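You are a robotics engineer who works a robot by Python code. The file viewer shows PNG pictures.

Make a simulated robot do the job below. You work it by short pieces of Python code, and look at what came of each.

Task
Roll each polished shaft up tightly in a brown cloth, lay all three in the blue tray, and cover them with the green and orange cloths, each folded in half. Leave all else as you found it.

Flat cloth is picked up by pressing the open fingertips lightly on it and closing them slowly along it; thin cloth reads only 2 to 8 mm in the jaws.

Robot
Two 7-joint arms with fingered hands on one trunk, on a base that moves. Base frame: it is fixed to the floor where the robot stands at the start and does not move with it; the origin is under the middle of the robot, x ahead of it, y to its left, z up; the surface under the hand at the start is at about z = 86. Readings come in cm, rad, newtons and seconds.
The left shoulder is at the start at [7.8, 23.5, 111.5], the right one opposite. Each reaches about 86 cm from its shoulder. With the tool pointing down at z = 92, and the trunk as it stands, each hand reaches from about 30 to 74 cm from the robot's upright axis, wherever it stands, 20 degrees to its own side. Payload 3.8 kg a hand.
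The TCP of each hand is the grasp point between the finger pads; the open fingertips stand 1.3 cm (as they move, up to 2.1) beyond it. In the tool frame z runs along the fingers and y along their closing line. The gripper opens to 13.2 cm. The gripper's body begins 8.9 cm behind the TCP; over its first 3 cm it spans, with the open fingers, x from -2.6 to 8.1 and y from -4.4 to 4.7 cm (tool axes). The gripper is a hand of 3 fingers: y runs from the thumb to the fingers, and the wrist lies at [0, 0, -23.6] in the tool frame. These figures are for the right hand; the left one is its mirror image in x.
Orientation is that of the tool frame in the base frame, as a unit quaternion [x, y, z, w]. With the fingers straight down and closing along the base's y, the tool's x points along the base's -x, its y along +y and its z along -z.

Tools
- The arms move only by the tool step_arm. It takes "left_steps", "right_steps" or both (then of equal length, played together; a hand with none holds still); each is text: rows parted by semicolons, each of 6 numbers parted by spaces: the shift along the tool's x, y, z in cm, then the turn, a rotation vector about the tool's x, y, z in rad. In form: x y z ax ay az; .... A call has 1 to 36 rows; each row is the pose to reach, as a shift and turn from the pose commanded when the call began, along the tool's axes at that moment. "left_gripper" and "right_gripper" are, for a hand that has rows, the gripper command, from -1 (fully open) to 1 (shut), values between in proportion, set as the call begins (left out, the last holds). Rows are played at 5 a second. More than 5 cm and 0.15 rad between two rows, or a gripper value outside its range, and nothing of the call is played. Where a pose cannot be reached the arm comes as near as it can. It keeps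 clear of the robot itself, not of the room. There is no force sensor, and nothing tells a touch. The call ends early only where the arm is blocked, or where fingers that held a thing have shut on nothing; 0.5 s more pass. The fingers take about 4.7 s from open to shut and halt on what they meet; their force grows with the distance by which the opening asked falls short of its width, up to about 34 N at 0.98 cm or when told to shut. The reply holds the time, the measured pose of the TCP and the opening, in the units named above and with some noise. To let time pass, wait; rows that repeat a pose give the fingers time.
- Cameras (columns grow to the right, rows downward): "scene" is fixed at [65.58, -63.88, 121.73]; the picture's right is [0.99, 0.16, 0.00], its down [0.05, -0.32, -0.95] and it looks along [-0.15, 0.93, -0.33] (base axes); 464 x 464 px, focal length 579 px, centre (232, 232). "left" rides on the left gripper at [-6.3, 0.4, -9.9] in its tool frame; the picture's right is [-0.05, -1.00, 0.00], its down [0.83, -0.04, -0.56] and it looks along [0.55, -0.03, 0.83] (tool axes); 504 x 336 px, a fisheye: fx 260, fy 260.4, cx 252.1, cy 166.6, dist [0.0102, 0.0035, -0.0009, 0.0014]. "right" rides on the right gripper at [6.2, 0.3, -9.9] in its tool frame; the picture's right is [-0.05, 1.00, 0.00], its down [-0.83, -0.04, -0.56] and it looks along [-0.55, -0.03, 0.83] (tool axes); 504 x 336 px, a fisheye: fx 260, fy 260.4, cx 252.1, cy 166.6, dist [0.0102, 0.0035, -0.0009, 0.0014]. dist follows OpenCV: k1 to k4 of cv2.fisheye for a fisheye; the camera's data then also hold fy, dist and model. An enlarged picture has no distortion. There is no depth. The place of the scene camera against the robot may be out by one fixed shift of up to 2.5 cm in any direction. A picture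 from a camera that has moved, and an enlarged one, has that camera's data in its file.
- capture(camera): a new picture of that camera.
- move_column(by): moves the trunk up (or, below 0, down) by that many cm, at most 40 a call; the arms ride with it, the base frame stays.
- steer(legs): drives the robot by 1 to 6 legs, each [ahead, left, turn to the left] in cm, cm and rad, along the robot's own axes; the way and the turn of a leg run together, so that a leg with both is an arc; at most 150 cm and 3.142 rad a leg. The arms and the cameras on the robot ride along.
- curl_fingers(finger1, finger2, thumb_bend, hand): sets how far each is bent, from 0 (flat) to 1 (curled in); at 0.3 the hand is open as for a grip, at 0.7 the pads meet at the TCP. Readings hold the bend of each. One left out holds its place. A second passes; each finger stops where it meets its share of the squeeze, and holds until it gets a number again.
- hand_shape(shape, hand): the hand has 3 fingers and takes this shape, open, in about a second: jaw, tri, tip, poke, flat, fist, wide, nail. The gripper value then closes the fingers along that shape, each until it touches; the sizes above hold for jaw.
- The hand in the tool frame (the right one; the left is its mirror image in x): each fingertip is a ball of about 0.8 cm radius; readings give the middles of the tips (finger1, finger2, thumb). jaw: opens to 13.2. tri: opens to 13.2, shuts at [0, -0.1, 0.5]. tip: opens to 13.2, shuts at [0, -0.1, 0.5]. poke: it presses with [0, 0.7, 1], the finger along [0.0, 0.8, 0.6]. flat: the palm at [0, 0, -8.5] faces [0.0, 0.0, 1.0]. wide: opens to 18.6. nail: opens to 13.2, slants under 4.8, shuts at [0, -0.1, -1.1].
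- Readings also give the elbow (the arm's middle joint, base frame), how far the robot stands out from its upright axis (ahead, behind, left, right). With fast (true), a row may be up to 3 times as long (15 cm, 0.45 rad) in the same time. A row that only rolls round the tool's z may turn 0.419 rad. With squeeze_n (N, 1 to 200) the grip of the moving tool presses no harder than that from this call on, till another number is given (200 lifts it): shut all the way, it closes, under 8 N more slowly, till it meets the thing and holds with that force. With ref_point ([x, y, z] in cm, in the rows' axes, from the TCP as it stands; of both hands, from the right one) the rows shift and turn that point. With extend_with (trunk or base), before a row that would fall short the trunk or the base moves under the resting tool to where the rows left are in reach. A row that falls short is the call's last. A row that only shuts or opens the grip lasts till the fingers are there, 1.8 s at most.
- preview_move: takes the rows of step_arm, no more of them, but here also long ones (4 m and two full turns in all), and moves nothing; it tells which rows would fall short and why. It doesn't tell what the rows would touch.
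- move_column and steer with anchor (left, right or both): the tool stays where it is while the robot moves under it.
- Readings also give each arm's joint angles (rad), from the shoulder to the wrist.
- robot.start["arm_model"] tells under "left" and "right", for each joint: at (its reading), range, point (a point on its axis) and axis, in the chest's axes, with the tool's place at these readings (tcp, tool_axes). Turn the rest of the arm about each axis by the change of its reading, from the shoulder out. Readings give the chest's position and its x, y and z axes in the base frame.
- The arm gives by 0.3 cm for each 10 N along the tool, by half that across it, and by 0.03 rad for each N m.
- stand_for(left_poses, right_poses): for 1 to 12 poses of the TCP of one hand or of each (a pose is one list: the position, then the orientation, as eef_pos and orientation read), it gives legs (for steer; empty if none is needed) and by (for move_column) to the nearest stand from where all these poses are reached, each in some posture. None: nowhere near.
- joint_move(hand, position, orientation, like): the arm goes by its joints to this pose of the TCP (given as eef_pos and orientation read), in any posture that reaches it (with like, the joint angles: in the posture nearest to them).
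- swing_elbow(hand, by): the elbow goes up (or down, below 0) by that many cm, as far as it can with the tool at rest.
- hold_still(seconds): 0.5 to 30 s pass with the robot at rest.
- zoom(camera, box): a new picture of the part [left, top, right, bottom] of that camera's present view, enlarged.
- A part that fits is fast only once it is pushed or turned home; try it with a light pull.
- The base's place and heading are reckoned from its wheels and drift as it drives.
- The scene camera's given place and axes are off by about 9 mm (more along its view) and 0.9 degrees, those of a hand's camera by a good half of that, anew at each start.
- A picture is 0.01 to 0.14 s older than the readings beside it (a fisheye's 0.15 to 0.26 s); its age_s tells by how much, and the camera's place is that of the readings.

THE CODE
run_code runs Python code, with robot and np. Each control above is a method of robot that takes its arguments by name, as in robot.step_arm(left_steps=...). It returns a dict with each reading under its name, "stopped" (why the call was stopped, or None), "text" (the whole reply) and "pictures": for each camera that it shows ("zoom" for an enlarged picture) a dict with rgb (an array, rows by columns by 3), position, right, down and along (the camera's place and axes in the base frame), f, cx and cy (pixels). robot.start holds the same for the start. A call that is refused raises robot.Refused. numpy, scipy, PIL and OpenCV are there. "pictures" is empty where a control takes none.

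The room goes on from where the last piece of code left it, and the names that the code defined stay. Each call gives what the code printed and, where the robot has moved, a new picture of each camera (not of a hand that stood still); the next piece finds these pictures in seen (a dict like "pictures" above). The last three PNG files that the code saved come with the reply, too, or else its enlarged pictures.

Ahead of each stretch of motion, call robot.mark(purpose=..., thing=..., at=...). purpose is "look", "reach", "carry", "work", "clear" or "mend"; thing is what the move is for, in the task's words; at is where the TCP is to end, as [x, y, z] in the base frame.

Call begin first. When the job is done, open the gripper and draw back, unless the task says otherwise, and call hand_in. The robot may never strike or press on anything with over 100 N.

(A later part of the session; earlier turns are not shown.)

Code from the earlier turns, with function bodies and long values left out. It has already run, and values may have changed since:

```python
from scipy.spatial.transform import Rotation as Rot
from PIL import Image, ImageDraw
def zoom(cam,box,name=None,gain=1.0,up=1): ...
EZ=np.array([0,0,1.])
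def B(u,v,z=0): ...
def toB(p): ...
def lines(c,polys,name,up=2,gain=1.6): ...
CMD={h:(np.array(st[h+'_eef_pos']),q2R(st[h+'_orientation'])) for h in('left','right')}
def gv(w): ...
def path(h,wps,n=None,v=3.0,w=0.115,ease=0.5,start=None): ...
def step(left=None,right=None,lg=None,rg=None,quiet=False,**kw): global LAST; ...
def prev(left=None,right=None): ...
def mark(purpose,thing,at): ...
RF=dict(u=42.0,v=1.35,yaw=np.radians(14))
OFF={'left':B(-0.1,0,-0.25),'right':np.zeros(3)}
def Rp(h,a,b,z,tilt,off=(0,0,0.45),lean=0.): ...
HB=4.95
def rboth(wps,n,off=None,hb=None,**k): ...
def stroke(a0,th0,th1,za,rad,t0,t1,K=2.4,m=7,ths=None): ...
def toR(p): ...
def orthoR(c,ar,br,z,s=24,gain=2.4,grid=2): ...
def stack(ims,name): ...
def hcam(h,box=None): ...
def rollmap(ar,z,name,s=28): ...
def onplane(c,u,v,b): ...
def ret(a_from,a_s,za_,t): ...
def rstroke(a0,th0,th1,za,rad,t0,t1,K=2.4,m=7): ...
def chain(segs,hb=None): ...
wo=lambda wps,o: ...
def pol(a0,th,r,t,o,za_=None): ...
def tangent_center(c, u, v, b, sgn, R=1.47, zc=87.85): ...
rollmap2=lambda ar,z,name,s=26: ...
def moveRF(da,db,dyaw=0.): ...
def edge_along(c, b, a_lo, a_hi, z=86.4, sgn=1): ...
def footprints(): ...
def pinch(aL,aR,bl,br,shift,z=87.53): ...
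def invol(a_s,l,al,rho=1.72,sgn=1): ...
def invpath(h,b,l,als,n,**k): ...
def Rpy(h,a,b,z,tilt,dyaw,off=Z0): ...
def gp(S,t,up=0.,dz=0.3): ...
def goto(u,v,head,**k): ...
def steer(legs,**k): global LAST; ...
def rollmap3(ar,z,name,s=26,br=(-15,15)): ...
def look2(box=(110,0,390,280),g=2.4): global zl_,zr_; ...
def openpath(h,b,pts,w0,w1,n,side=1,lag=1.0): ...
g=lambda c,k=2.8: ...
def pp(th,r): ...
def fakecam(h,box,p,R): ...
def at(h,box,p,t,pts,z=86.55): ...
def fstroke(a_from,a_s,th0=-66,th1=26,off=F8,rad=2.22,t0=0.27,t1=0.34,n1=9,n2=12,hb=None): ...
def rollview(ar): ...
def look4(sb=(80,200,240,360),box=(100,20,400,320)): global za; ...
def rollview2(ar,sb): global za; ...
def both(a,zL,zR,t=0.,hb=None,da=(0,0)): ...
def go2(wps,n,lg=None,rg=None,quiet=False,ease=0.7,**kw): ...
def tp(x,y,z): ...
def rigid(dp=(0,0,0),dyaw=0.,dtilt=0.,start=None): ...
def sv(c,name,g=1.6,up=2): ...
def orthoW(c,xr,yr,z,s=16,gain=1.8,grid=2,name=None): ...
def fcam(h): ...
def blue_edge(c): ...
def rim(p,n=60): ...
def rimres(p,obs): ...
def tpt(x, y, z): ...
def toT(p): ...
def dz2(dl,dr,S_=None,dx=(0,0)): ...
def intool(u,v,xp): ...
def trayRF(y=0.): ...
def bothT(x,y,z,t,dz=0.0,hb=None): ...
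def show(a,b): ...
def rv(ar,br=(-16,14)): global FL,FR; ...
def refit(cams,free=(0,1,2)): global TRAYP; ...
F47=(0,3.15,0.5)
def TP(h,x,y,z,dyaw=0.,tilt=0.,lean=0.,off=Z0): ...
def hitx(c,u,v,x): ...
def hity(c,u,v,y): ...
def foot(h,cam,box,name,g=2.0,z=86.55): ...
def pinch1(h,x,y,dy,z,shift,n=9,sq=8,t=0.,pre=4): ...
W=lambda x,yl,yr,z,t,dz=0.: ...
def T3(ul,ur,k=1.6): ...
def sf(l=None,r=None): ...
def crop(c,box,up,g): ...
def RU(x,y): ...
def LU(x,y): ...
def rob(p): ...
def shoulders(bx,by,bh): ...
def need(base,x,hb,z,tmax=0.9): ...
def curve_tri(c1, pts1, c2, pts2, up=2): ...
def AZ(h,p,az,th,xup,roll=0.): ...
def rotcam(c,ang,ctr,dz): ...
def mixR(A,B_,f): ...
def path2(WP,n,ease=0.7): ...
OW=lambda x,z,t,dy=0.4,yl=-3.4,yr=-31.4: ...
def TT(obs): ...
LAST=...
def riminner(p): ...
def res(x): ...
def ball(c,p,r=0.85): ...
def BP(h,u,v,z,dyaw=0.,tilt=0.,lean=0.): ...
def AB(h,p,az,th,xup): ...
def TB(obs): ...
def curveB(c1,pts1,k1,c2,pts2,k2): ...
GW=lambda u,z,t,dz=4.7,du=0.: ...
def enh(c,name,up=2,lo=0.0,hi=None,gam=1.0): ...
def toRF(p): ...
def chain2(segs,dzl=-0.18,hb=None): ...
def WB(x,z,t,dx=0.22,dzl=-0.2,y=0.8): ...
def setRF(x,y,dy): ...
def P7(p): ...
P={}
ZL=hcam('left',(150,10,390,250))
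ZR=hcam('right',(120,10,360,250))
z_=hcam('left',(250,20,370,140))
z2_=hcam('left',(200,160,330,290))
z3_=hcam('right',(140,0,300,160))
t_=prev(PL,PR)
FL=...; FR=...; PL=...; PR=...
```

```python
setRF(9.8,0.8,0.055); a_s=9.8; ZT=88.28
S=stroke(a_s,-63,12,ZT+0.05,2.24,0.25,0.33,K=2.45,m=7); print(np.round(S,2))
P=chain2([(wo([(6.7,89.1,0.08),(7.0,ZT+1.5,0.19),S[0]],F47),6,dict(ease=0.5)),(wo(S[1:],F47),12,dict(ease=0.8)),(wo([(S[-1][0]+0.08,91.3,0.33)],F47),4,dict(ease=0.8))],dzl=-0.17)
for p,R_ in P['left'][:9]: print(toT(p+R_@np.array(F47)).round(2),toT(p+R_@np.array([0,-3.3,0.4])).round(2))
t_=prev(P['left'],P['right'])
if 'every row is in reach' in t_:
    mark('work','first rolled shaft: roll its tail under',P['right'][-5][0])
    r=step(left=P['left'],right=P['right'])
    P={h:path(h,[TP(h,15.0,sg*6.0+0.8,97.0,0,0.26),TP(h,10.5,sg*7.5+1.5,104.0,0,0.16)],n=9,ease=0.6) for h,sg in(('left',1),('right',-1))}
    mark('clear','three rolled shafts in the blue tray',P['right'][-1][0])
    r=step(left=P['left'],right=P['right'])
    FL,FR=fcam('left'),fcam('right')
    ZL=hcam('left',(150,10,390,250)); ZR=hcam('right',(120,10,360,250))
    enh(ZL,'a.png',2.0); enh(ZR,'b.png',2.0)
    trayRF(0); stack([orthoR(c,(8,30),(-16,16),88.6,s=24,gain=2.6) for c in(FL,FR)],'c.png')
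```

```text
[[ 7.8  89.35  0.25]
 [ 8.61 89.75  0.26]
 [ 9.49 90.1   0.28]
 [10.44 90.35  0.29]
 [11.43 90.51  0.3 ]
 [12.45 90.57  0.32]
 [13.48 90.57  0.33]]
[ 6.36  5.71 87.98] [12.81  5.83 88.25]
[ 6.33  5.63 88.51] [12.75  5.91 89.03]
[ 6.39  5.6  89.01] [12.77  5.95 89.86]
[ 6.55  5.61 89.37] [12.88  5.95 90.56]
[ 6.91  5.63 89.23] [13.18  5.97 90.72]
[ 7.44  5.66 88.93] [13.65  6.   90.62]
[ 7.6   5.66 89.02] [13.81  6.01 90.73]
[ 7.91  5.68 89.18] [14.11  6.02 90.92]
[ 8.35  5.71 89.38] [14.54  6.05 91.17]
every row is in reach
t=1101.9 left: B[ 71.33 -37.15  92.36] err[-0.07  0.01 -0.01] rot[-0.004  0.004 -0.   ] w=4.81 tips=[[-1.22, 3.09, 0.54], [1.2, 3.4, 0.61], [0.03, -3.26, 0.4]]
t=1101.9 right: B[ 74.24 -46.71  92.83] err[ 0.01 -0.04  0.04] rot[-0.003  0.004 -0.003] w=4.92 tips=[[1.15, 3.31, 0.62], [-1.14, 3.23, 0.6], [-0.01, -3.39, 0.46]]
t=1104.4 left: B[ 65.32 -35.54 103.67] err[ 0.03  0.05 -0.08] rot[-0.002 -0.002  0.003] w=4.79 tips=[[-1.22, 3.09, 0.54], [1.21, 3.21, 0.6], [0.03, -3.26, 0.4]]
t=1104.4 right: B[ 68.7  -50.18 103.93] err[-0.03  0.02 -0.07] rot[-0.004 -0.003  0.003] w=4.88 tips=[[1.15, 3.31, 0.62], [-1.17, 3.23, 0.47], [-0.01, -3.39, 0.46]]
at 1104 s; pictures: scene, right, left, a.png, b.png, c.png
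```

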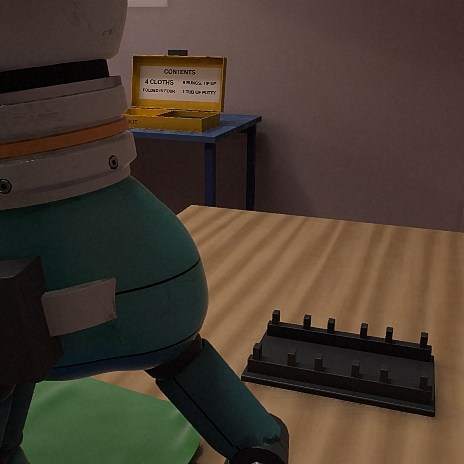

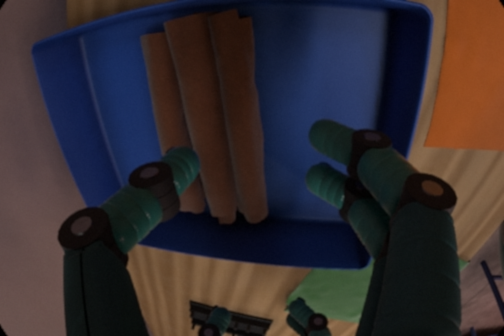

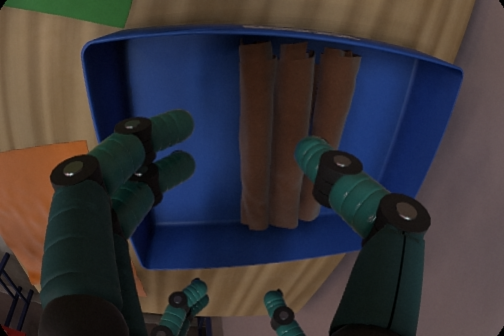

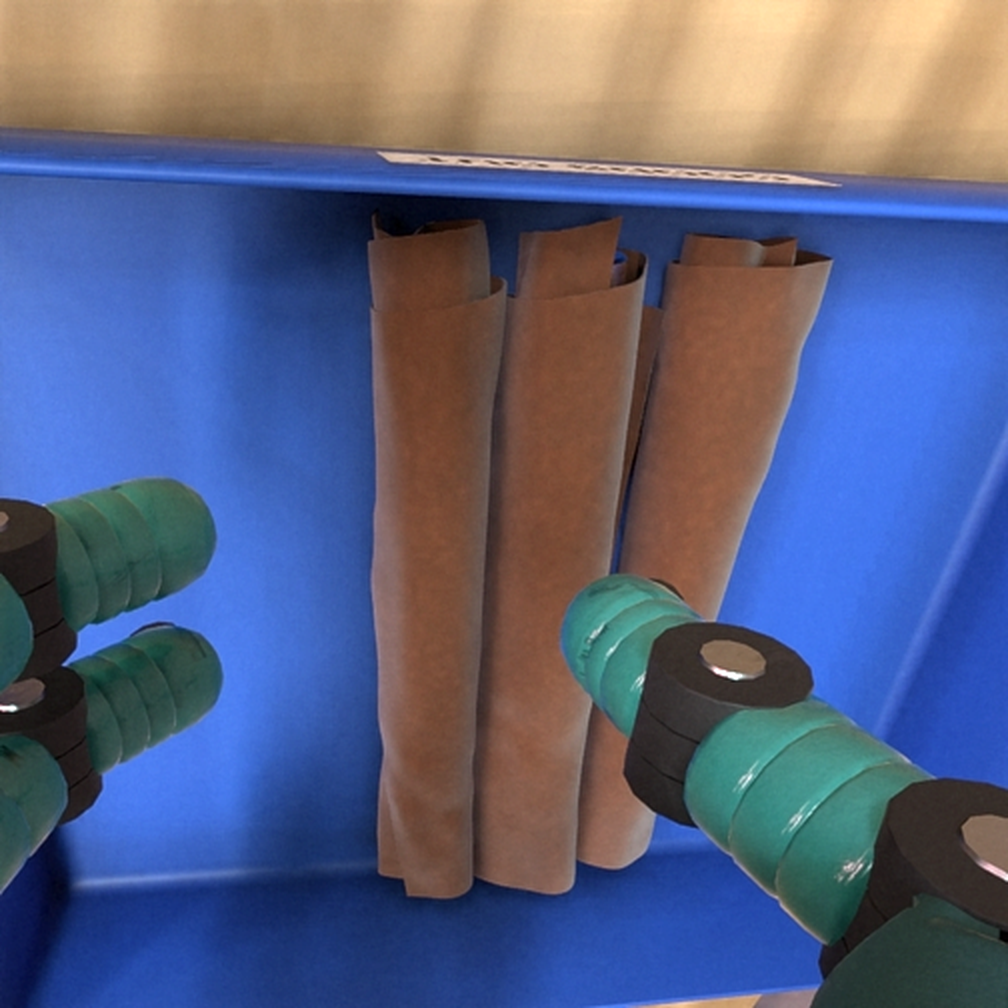

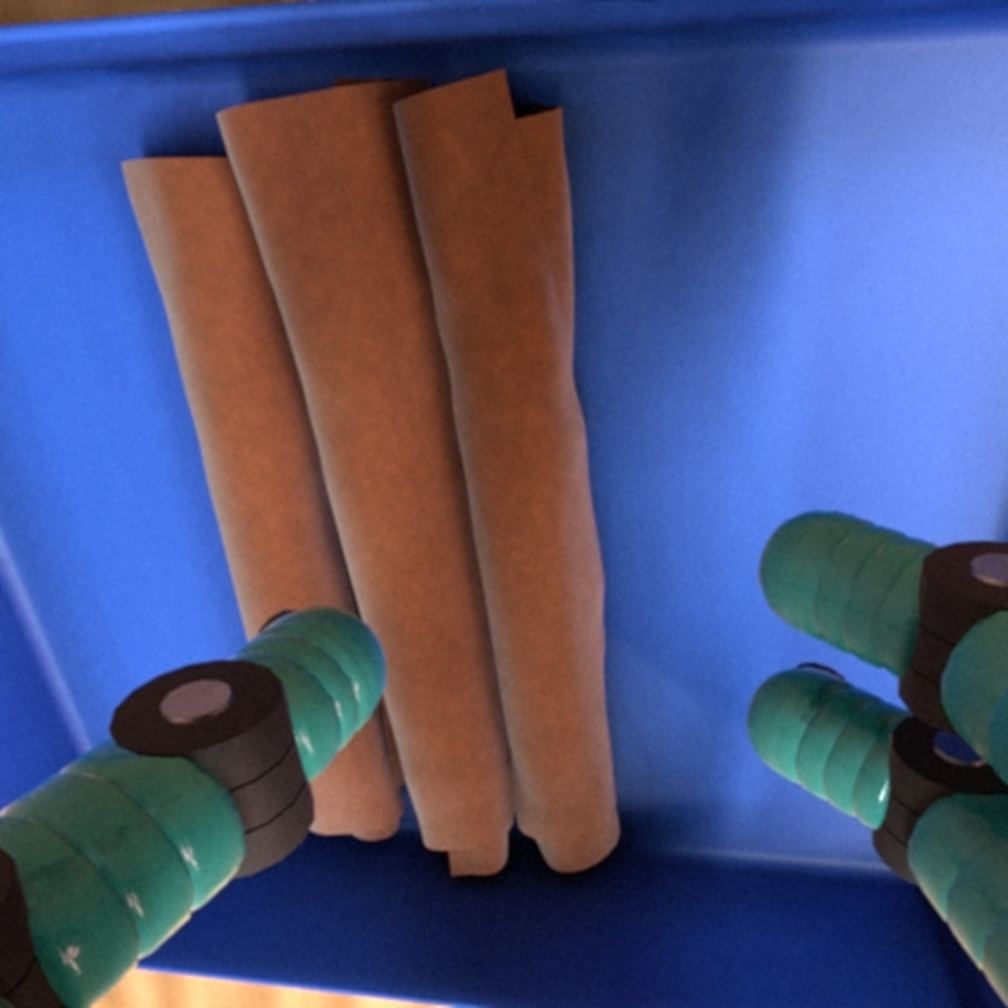

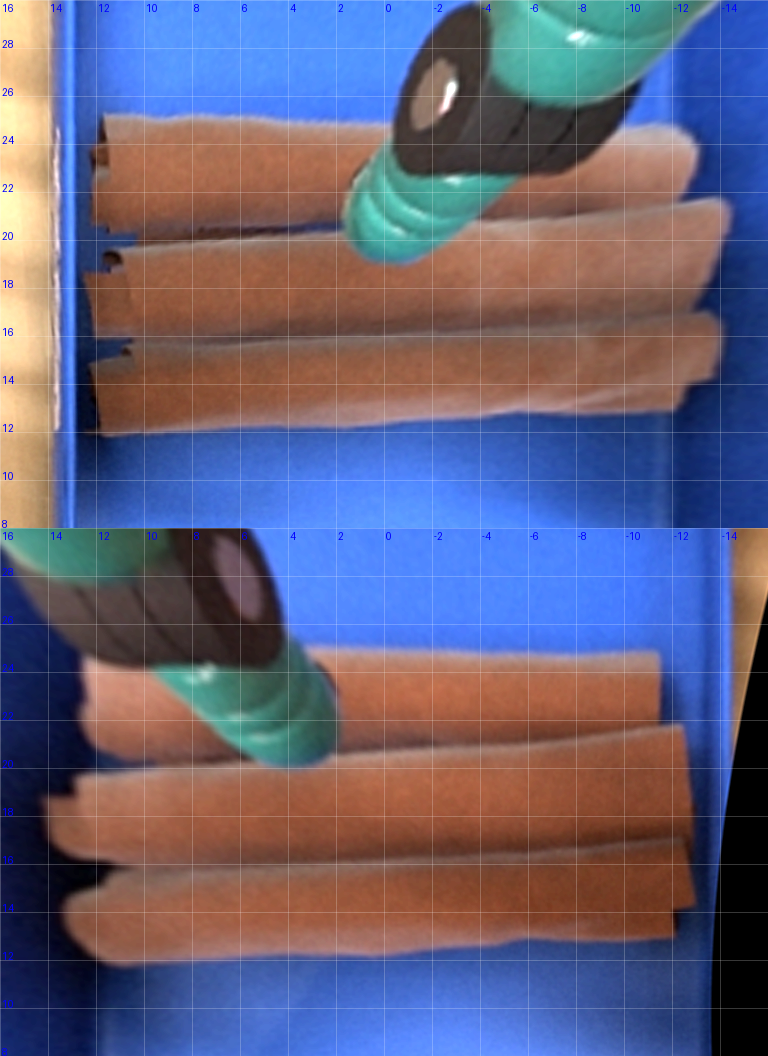

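```python
leg=goto(-1.5,-20.5,-0.17); print(leg)
mark('reach','green cloth, its middle line',B(35.7,-25.8,87.6))
r=steer([leg])
PL,PR=path2([(BP('left',48,-8,103.5,-0.03,0.12),BP('right',48,-26,103.5,-0.03,0.12)),(BP('left',38.5,-6.5,99.5,-0.12,0.04),BP('right',36.3,-25.8,99.5,-0.12,0.04))],n=13)
t_=prev(PL,PR)
if 'every row is in reach' in t_:
    r=step(PL,PR,lg=gv(4.0),rg=gv(4.0))
    FL,FR=fcam('left'),fcam('right'); sv(FL,'a.png',1.7); sv(FR,'b.png',1.9)
    RF.update(u=0,v=0,yaw=0)
    a_=orthoR(FL,(22,62),(-36,4),86.55,s=15,gain=1.6); b_=orthoR(FR,(22,62),(-36,4),86.55,s=15,gain=1.9); trayRF(0)
    W_=Image.new('RGB',(a_.width*2,a_.height)); W_.paste(a_,(0,0)); W_.paste(b_,(a_.width,0)); W_.save('c.png')
```

```text
[-7.463883598656824, 24.667150535853487, -0.101]
None [-4.58, -20.81, -0.175] [ -1.12 -21.28   0.  ]
left [ 57.54 -17.52 103.72]
right [ 59.57 -32.45 104.01]
every row is in reach
t=1110.3 left: B[38.34 -6.44 99.25] err[-0.06  0.06  0.  ] rot[-0.006 -0.     0.   ] w=3.9 tips=[[-1.21, 2.75, 0.49], [1.25, 2.71, 0.49], [0.05, -2.88, 0.43]]
t=1110.3 right: B[ 36.26 -25.65  99.51] err[-0.04  0.15  0.01] rot[-0.007 -0.003  0.   ] w=4.04 tips=[[1.28, 2.74, 0.55], [-1.26, 2.71, 0.54], [0.01, -2.87, 0.32]]
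at 1110 s; pictures: scene, right, left, a.png, b.png, c.png
```

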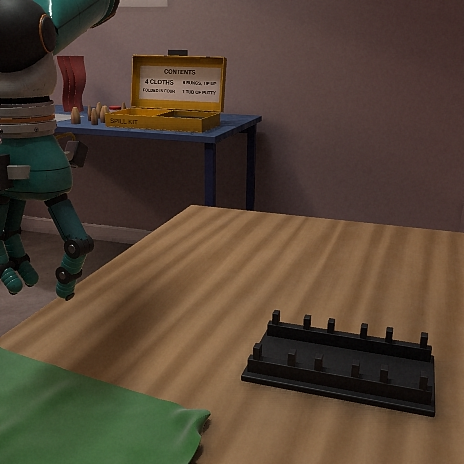

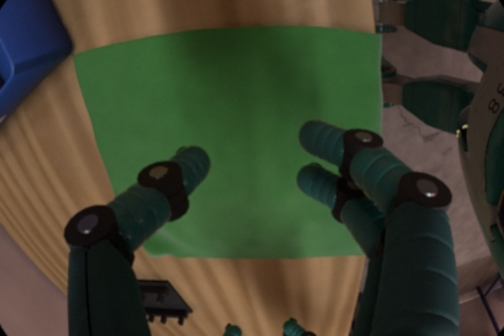

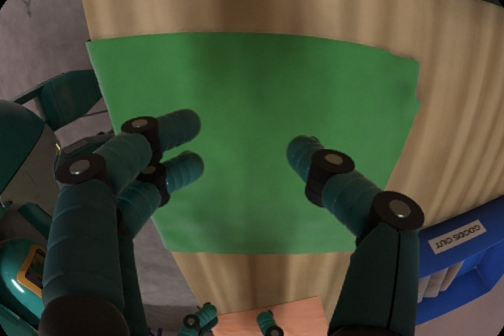

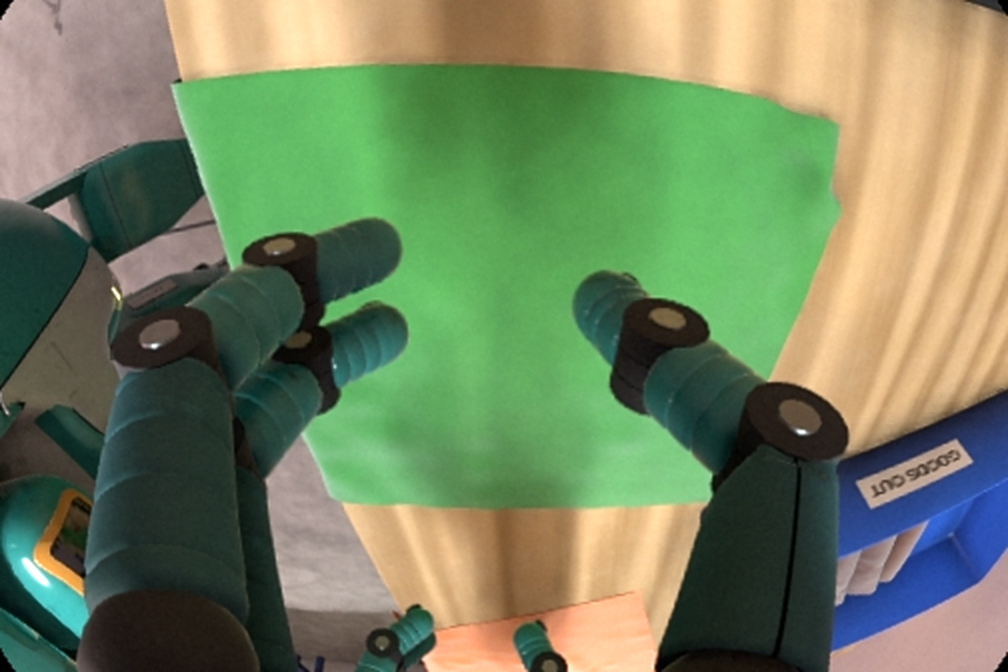

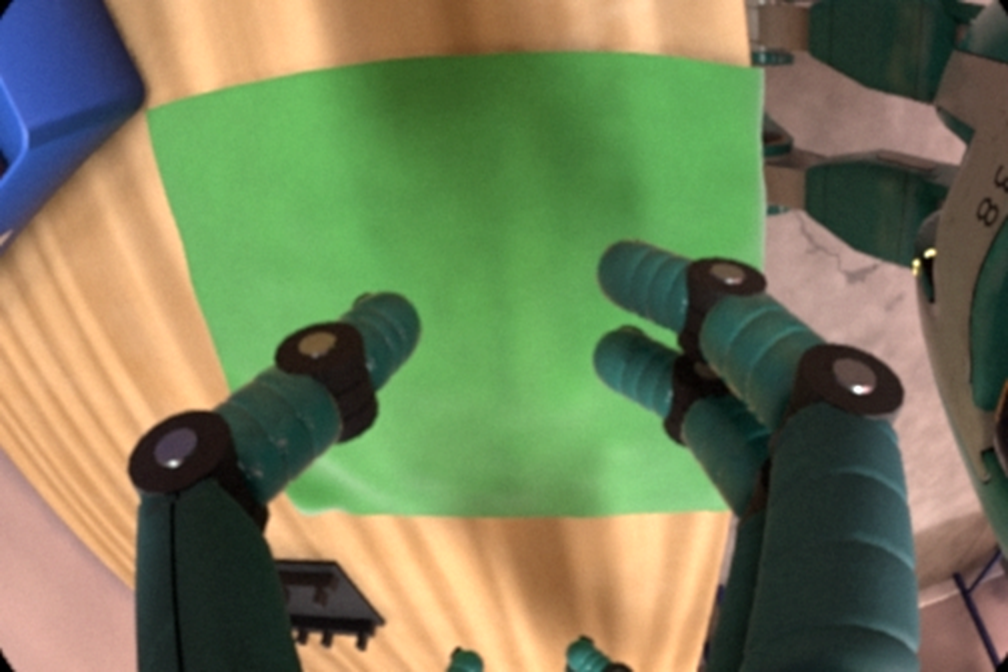

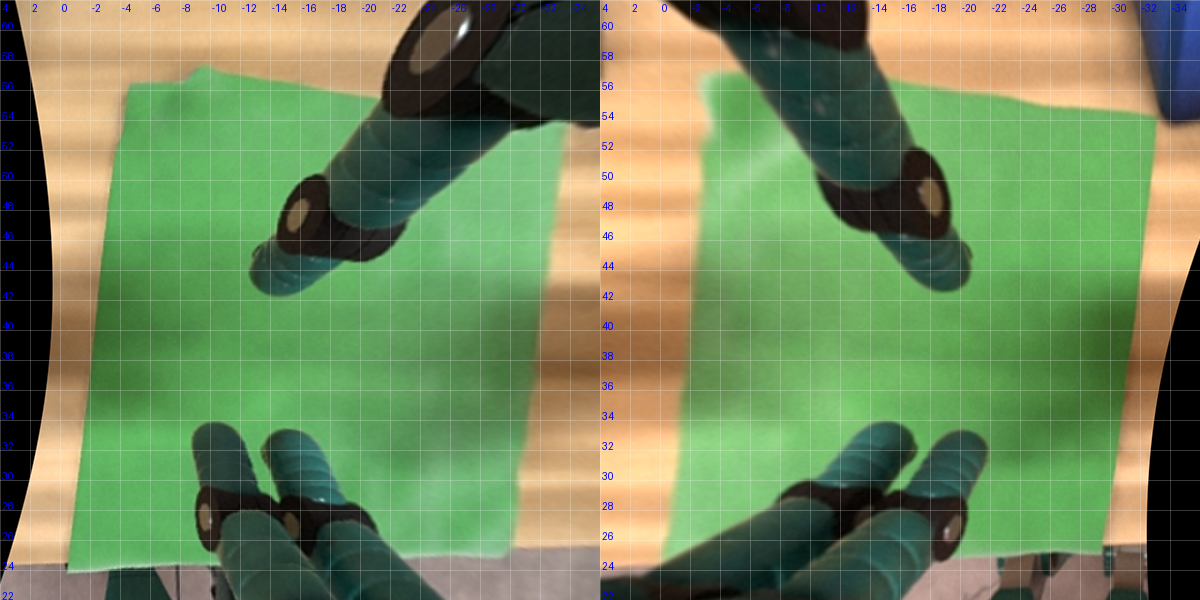

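```python
gL=lambda z,t=0.,du=0.:BP('left',37.55+du,-6.95,z,-0.135,t)
gR=lambda z,t=0.,du=0.:BP('right',34.9+du,-25.5,z,-0.135,t)
PL,PR=path2([(gL(90.5),gR(90.7)),(gL(87.35),gR(87.56))],n=11,ease=0.95)
t_=prev(PL,PR)
if 'every row is in reach' in t_:
    mark('reach','green cloth, its middle line',PR[-1][0])
    r=step(PL,PR)
    FL,FR=fcam('left'),fcam('right'); sv(FL,'a.png',1.9); sv(FR,'b.png',2.2)
```

```text
every row is in reach
t=1112.9 left: B[37.44 -6.86 87.4 ] err[-0.01  0.09  0.3 ] rot[-0.002 -0.001 -0.002] w=3.98 tips=[[-1.21, 2.75, 0.49], [1.19, 2.77, 0.52], [0.05, -2.88, 0.43]]
t=1112.9 right: B[ 34.83 -25.38  87.82] err[-0.07  0.12  0.26] rot[-0.003  0.    -0.002] w=4.06 tips=[[1.28, 2.74, 0.55], [-1.26, 2.71, 0.54], [0.01, -2.87, 0.32]]
at 1113 s; pictures: scene, right, left, a.png, b.png
```

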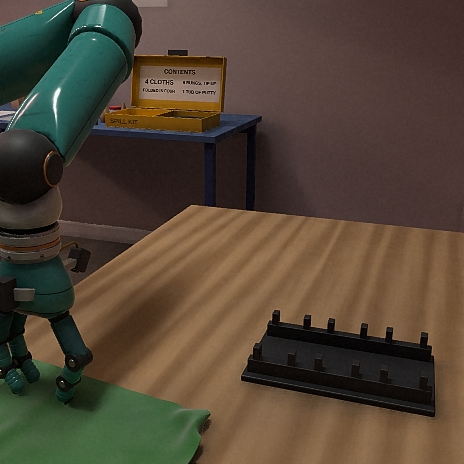

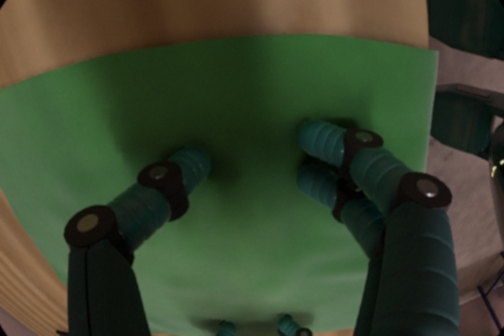

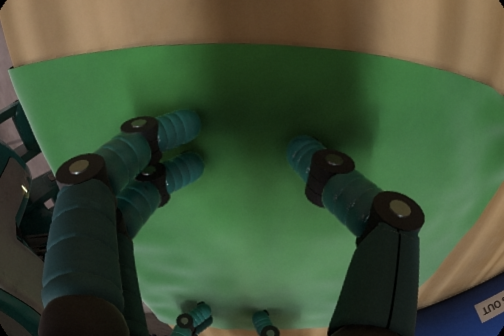

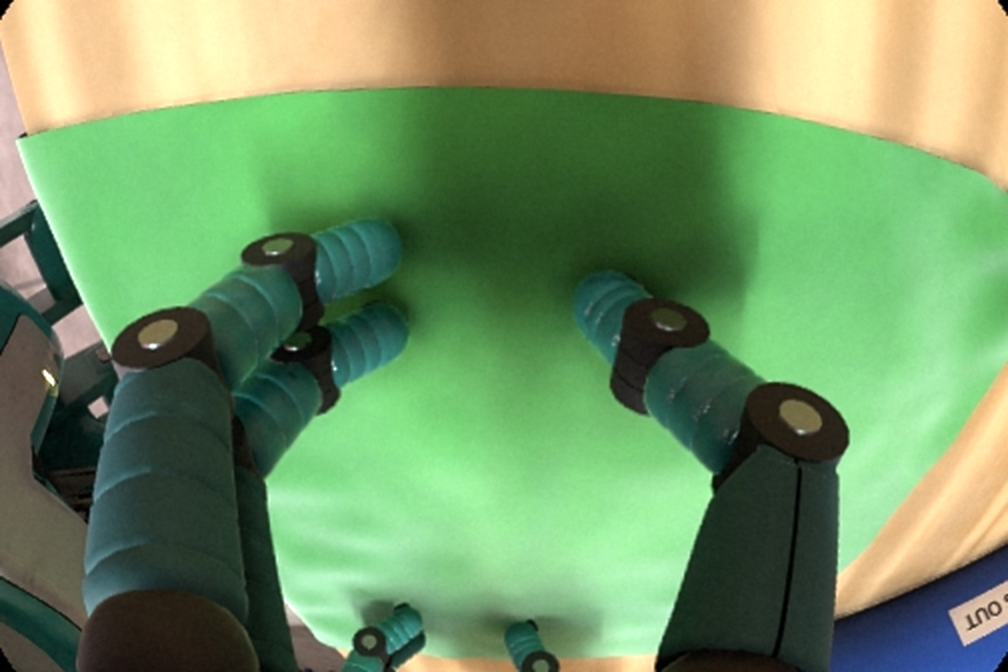

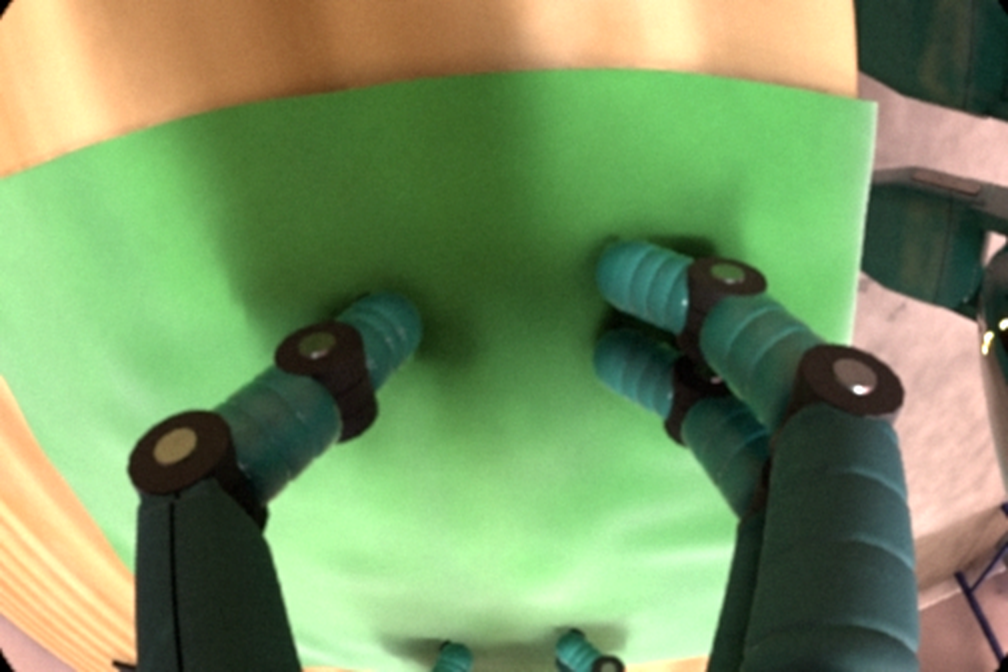

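```python
PLp,PRp=gL(87.35,-0.012),gR(87.54,-0.03)
mark('work','green cloth, fold it in half',gR(117)[0])
r=step([PLp]*10,[PRp]*10,lg=1,rg=1,squeeze_n=8)
PL,PR=path2([(gL(93),gR(93.2))],n=6,ease=0.9)
r=step(PL,PR)
FL,FR=fcam('left'),fcam('right'); sv(FL,'a.png',1.9); sv(FR,'b.png',2.2)
```

```text
t=1115.4 left: B[37.36 -6.91 87.41] err[-0.09  0.04  0.31] rot[-0.002 -0.002 -0.002] w=0.0 tips=[[-1.2, 0.23, 0.48], [1.12, 0.2, 0.45], [0.01, -1.37, 0.39]]
t=1115.4 right: B[ 34.94 -25.34  87.83] err[0.04 0.16 0.29] rot[-0.001 -0.012 -0.   ] w=0.95 tips=[[1.21, 0.0, 0.51], [-1.28, 0.12, 0.38], [-0.05, -2.26, 0.36]]
t=1117.3 left: B[37.41 -6.87 92.75] err[-0.04  0.08  0.  ] rot[-0.    -0.003  0.001] w=0.0 tips=[[-1.18, 0.27, 0.35], [1.17, 0.27, 0.42], [-0.05, -1.04, 0.29]]
t=1117.3 right: B[ 34.88 -25.37  93.25] err[-0.02  0.13  0.05] rot[-0.003  0.     0.001] w=0.31 tips=[[1.19, -0.34, 0.34], [-1.23, -0.1, 0.44], [0.0, -1.66, 0.25]]
at 1117 s; pictures: scene, right, left, a.png, b.png
```

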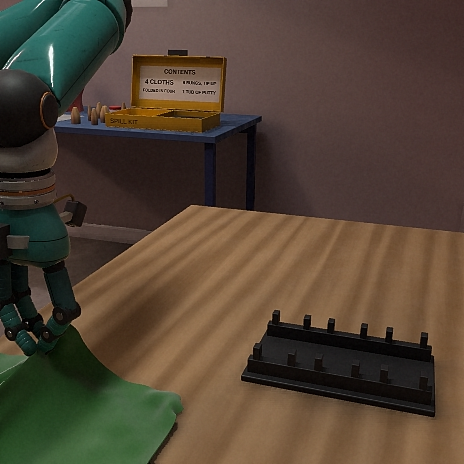

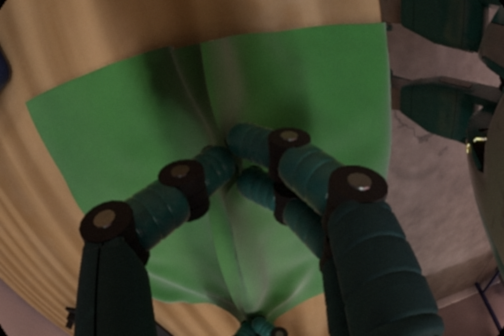

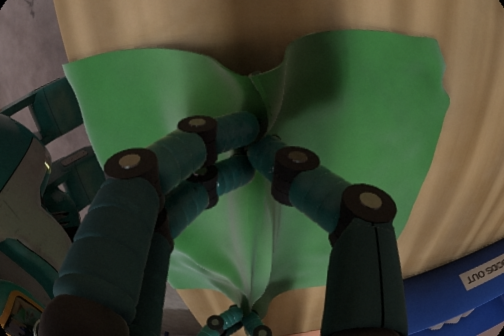

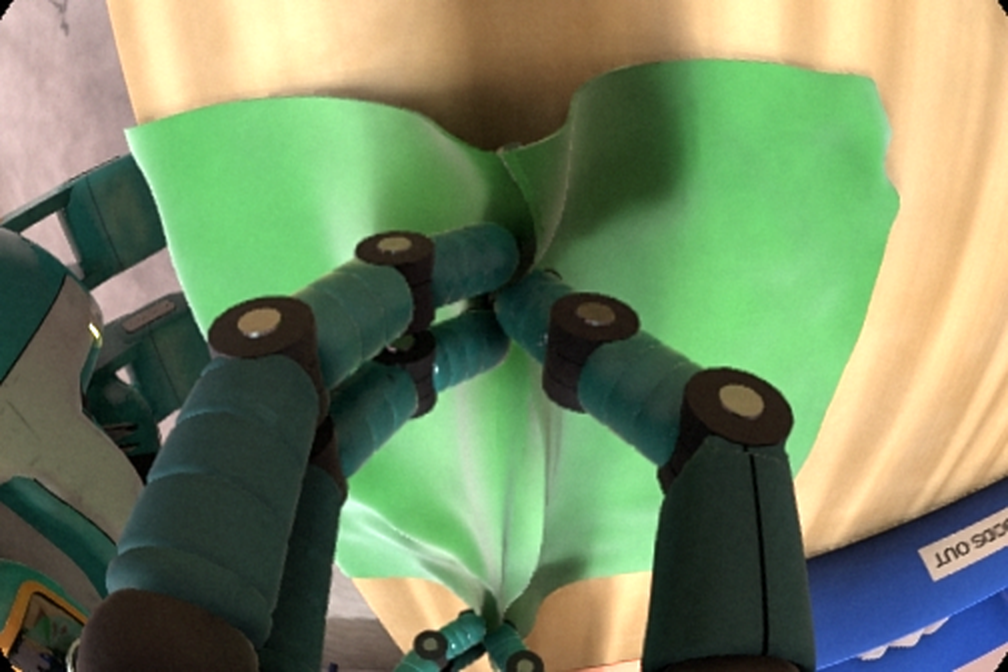

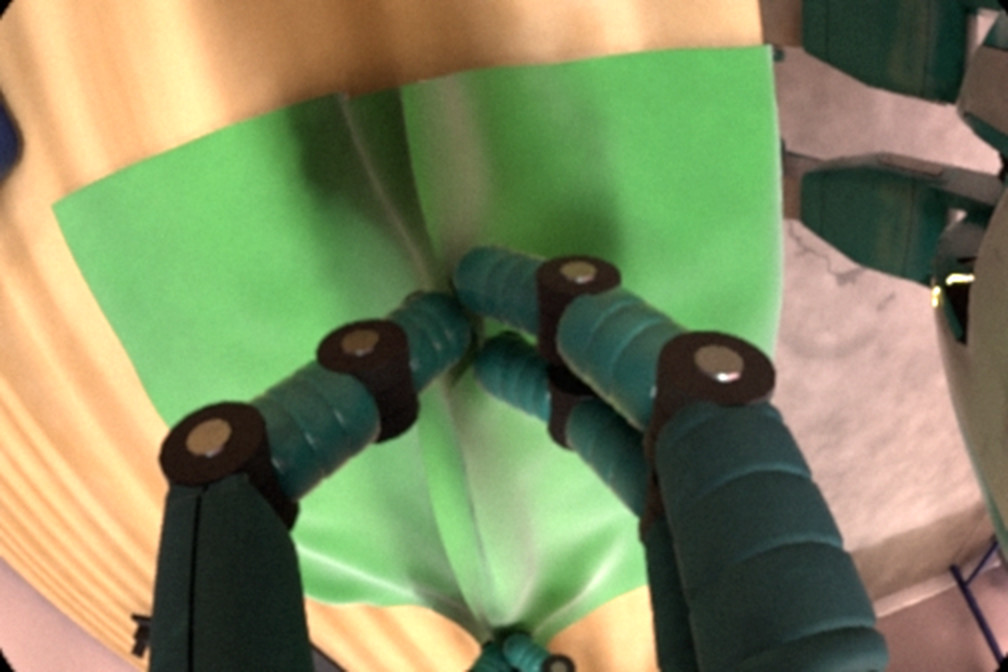

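```python
z1_=hcam('left',(200,256,280,336)); enh(z1_,'a.png',1.8,hi=200)
z2_=hcam('right',(150,20,310,200)); enh(z2_,'b.png',1.8,hi=130)
print(LAST['text'])
```

```text
t: 1117.3
left_eef_pos: [35.79, -12.89, 92.75]
left_orientation: [-0.594, 0.804, -0.001, 0.001]
left_grip_width: 0.0
left_shape: jaw
left_bend: [0.73, 0.72, 0.68]
left_fingertips: [[-1.18, 0.27, 0.35], [1.17, 0.27, 0.42], [-0.05, -1.04, 0.29]]
left_joint angles: [2.419, 1.208, -1.869, 2.244, -1.258, 1.183, 1.255]
left_elbow: [32.5, 15.01, 126.81]
right_eef_pos: [30.27, -30.73, 93.25]
right_orientation: [-0.594, 0.804, -0.001, -0.001]
right_grip_width: 0.31
right_shape: jaw
right_bend: [0.74, 0.74, 0.64]
right_fingertips: [[1.19, -0.34, 0.34], [-1.23, -0.1, 0.44], [0.0, -1.66, 0.25]]
right_joint angles: [2.339, 0.908, -1.642, 2.161, 1.888, -1.25, -1.36]
right_elbow: [24.98, -58.8, 125.5]
left joints allow a turn about the tool's z of: [4.363, -2.094]
right joints allow a turn about the tool's z of: [4.712, -1.745]
trunk travel left (down, up): [-40.4, 7.8]
robot x, y, heading: [-4.58, -20.78, -0.175]
stands out: [44.0, 28.0, 49.0, 39.0]
chest position: [-1.34, -20.94, 110.53]
chest axes: [[0.9054, -0.1564, -0.3946], [0.1703, 0.9854, 0.0001], [0.3888, -0.0673, 0.9189]]
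at 1117 s; pictures: a.png, b.png
```

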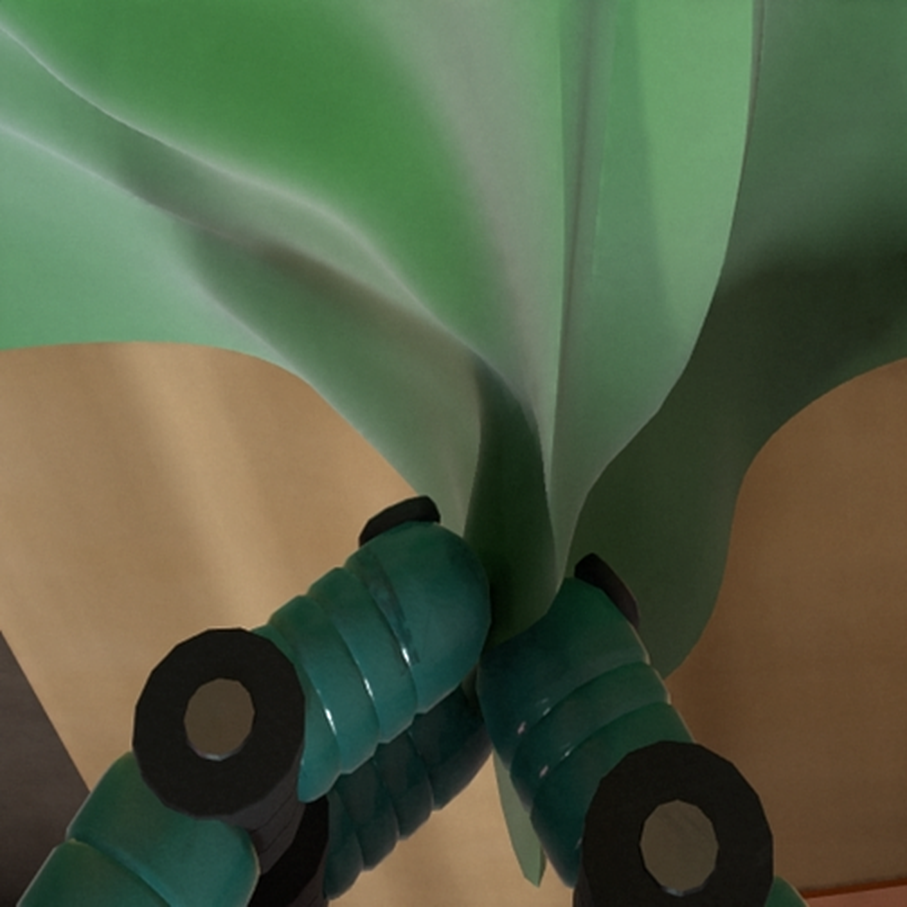

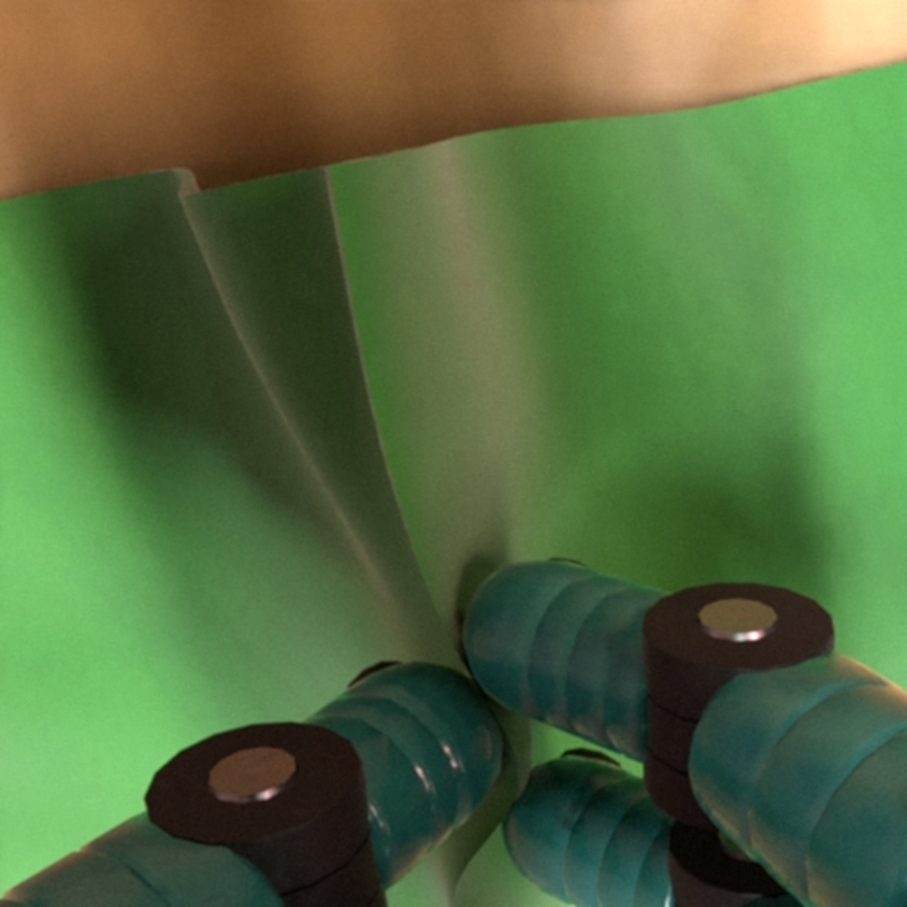

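```python
def rel(pose,bfrom,bto):
    """pose given with the base at bfrom -> same pose against the robot with the base at bto"""
    Rz=Rot.from_rotvec((bto[2]-bfrom[2])*EZ).as_matrix()
    return np.array([bto[0],bto[1],0])+Rz@(pose[0]-np.array([bfrom[0],bfrom[1],0])),Rz@pose[1]
BT=np.array([-0.3,-46.0,-0.06]); bnow=np.array(LAST['robot x, y, heading'])
T_=tuple(rel(p,BT,bnow) for p in W(-3,8.8,-8.8,117.3,0.15))
print([toB(p[0]).round(1) for p in T_])
PL,PR=path2([(gL(104,0.03,0.3),gR(104.2,0.03,0.3)),(BP('left',38.6,-8.2,110.5,-0.11,0.07),BP('right',36.6,-26.6,110.6,-0.11,0.07)),T_],n=24,ease=0.7)
print([round(float(np.linalg.norm(a[0]-b[0])),1) for a,b in zip(PL,PR)])
t_=prev(PL,PR)
if 'every row is in reach' in t_:
    r=step(PL,PR)
    FL,FR=fcam('left'),fcam('right'); sv(FL,'a.png',1.9); sv(FR,'b.png',2.2)
    zoom('scene',(0,140,280,420),'c.png',1.6,1.8)
```

```text
[array([ 44.3, -19.8, 117. ]), array([ 46.3, -37.3, 117.3])]
[18.7, 18.7, 18.7, 18.7, 18.7, 18.7, 18.7, 18.7, 18.7, 18.7, 18.6, 18.5, 18.5, 18.4, 18.3, 18.1, 18.0, 17.9, 17.9, 17.8, 17.7, 17.7, 17.6, 17.6]
every row is in reach
t=1122.7 left: B[ 44.31 -19.75 117.04] err[ 0.01  0.06 -0.01] rot[0.003 0.001 0.001] w=0.0 tips=[[-1.18, 0.27, 0.35], [1.17, 0.27, 0.42], [0.03, -1.02, 0.28]]
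t=1122.7 right: B[ 46.35 -37.21 117.29] err[ 0.03  0.1  -0.01] rot[-0.001 -0.    -0.003] w=0.24 tips=[[1.19, -0.34, 0.34], [-1.1, -0.28, 0.31], [0.05, -1.61, 0.28]]
at 1124 s; pictures: scene, right, left, a.png, b.png, c.png
```

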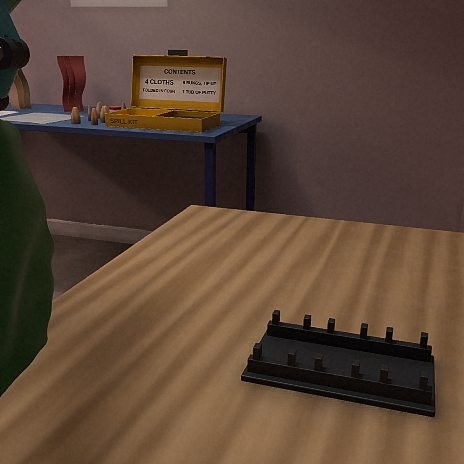

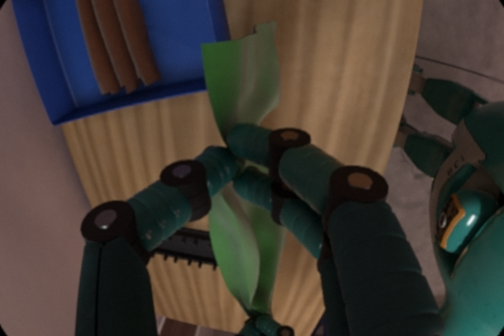

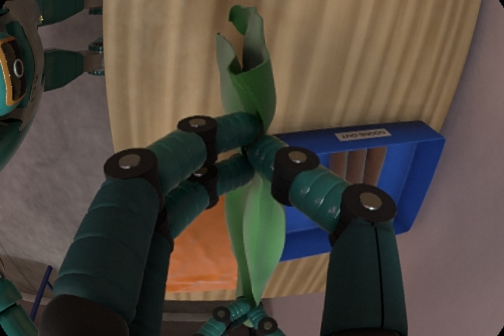

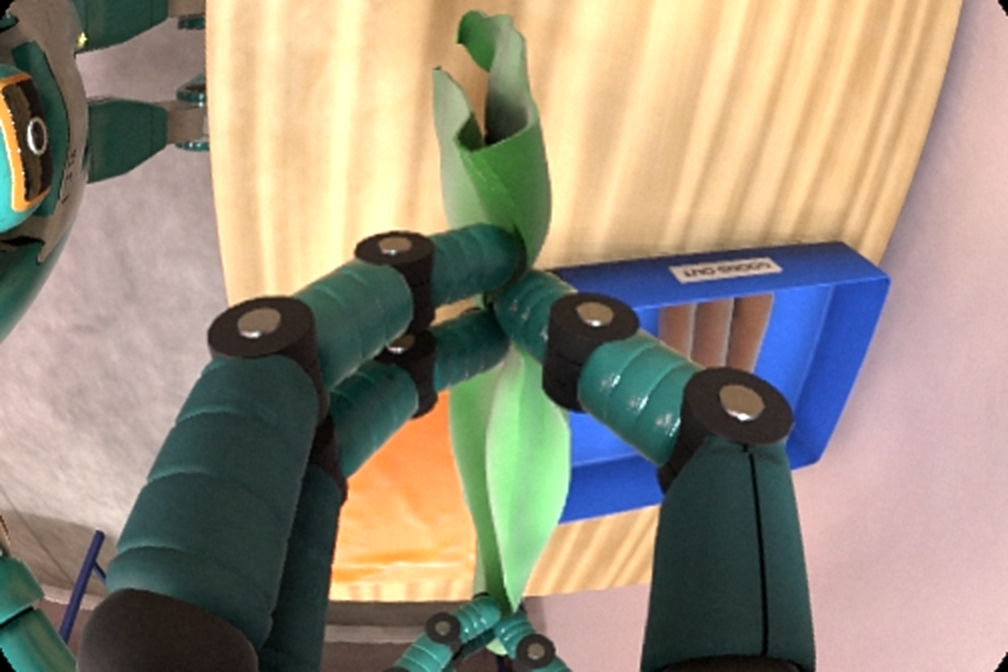

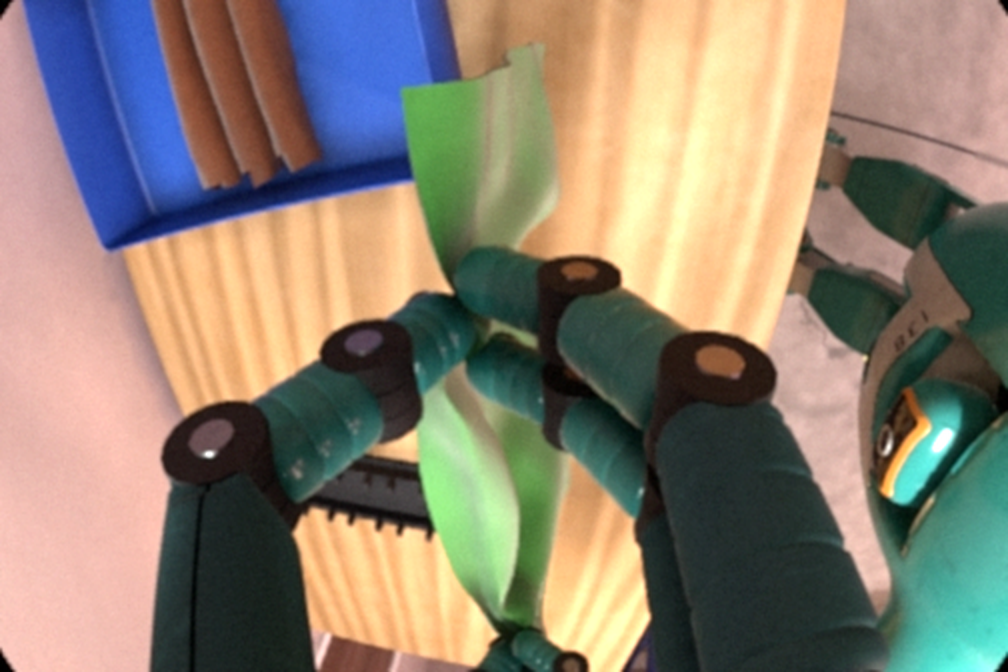

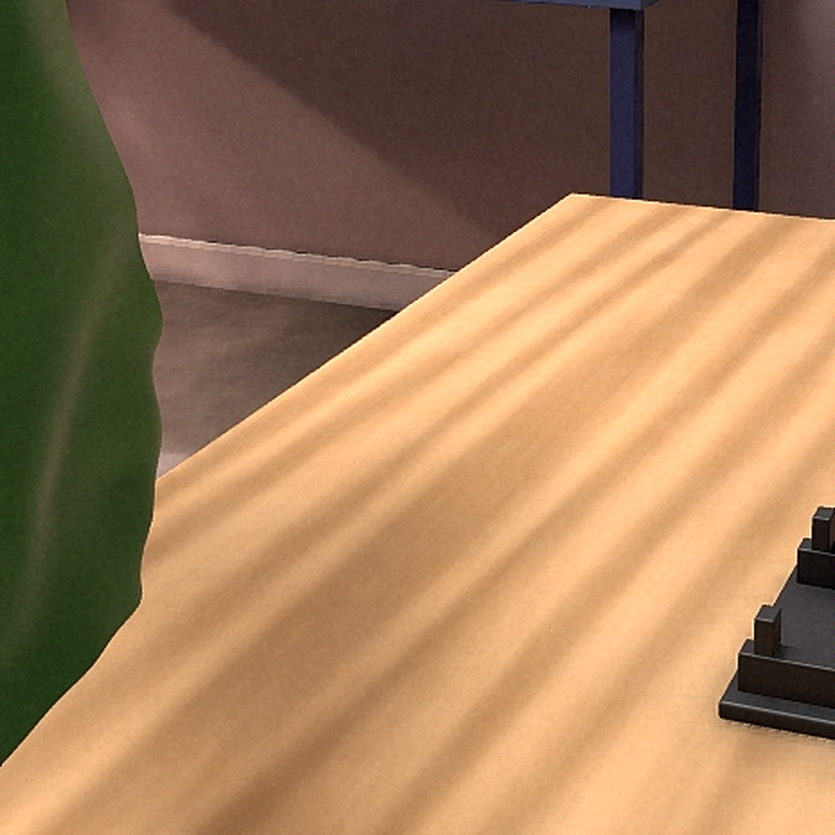

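```python
mark('carry','green cloth, folded in half, onto the rolled shafts',tpt(26,-9,93.4))
q=toB(np.array([BT[0],BT[1],0])); leg=goto(q[0],q[1],BT[2]); leg[0]*=1.02; leg[1]*=1.02; print(leg)
r=steer([leg])
print([toT(CMD[h][0]-OFF[h]).round(1) for h in('left','right')])
PL,PR=path2([W(3.5,7.6,-7.6,116.8,0.15),W(8.6,6.5,-6.5,115.8,0.15)],n=12,ease=1)
t_=prev(PL,PR)
if 'every row is in reach' in t_:
    r=step(PL,PR)
    FL,FR=fcam('left'),fcam('right'); p_=refit([FL,FR])
    lines(FL,[rim(p_)],'a.png',2,1.9); lines(FR,[rim(p_)],'b.png',2,2.1)
```

```text
[7.355217367242844, -25.049047775890653, 0.11499999999999999]
None [-0.46, -45.93, -0.059] [  7.05 -45.39   0.  ]
left [ 52.3  -38.98 117.03]
right [ 56.29 -56.14 117.29]
[array([ -2.9,   8.6, 117.3]), array([ -2.9,  -9. , 117.3])]
every row is in reach
t=1130.3 left: B[ 63.96 -38.41 115.52] err[-0.03  0.04 -0.03] rot[0.004 0.    0.002] w=0.0 tips=[[-1.18, 0.27, 0.35], [1.17, 0.27, 0.42], [0.03, -1.02, 0.28]]
t=1130.3 right: B[ 67.04 -51.16 115.74] err[ 0.04 -0.04 -0.06] rot[-0.     0.001 -0.003] w=0.24 tips=[[1.19, -0.34, 0.34], [-1.1, -0.28, 0.31], [0.05, -1.61, 0.28]]
fit [ 66.474 -54.778   0.064  18.315  13.847  94.902] was [ 66.546 -54.326   0.061  18.315  13.847  94.902] 736 1227
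at 1132 s; pictures: scene, right, left, a.png, b.png
```

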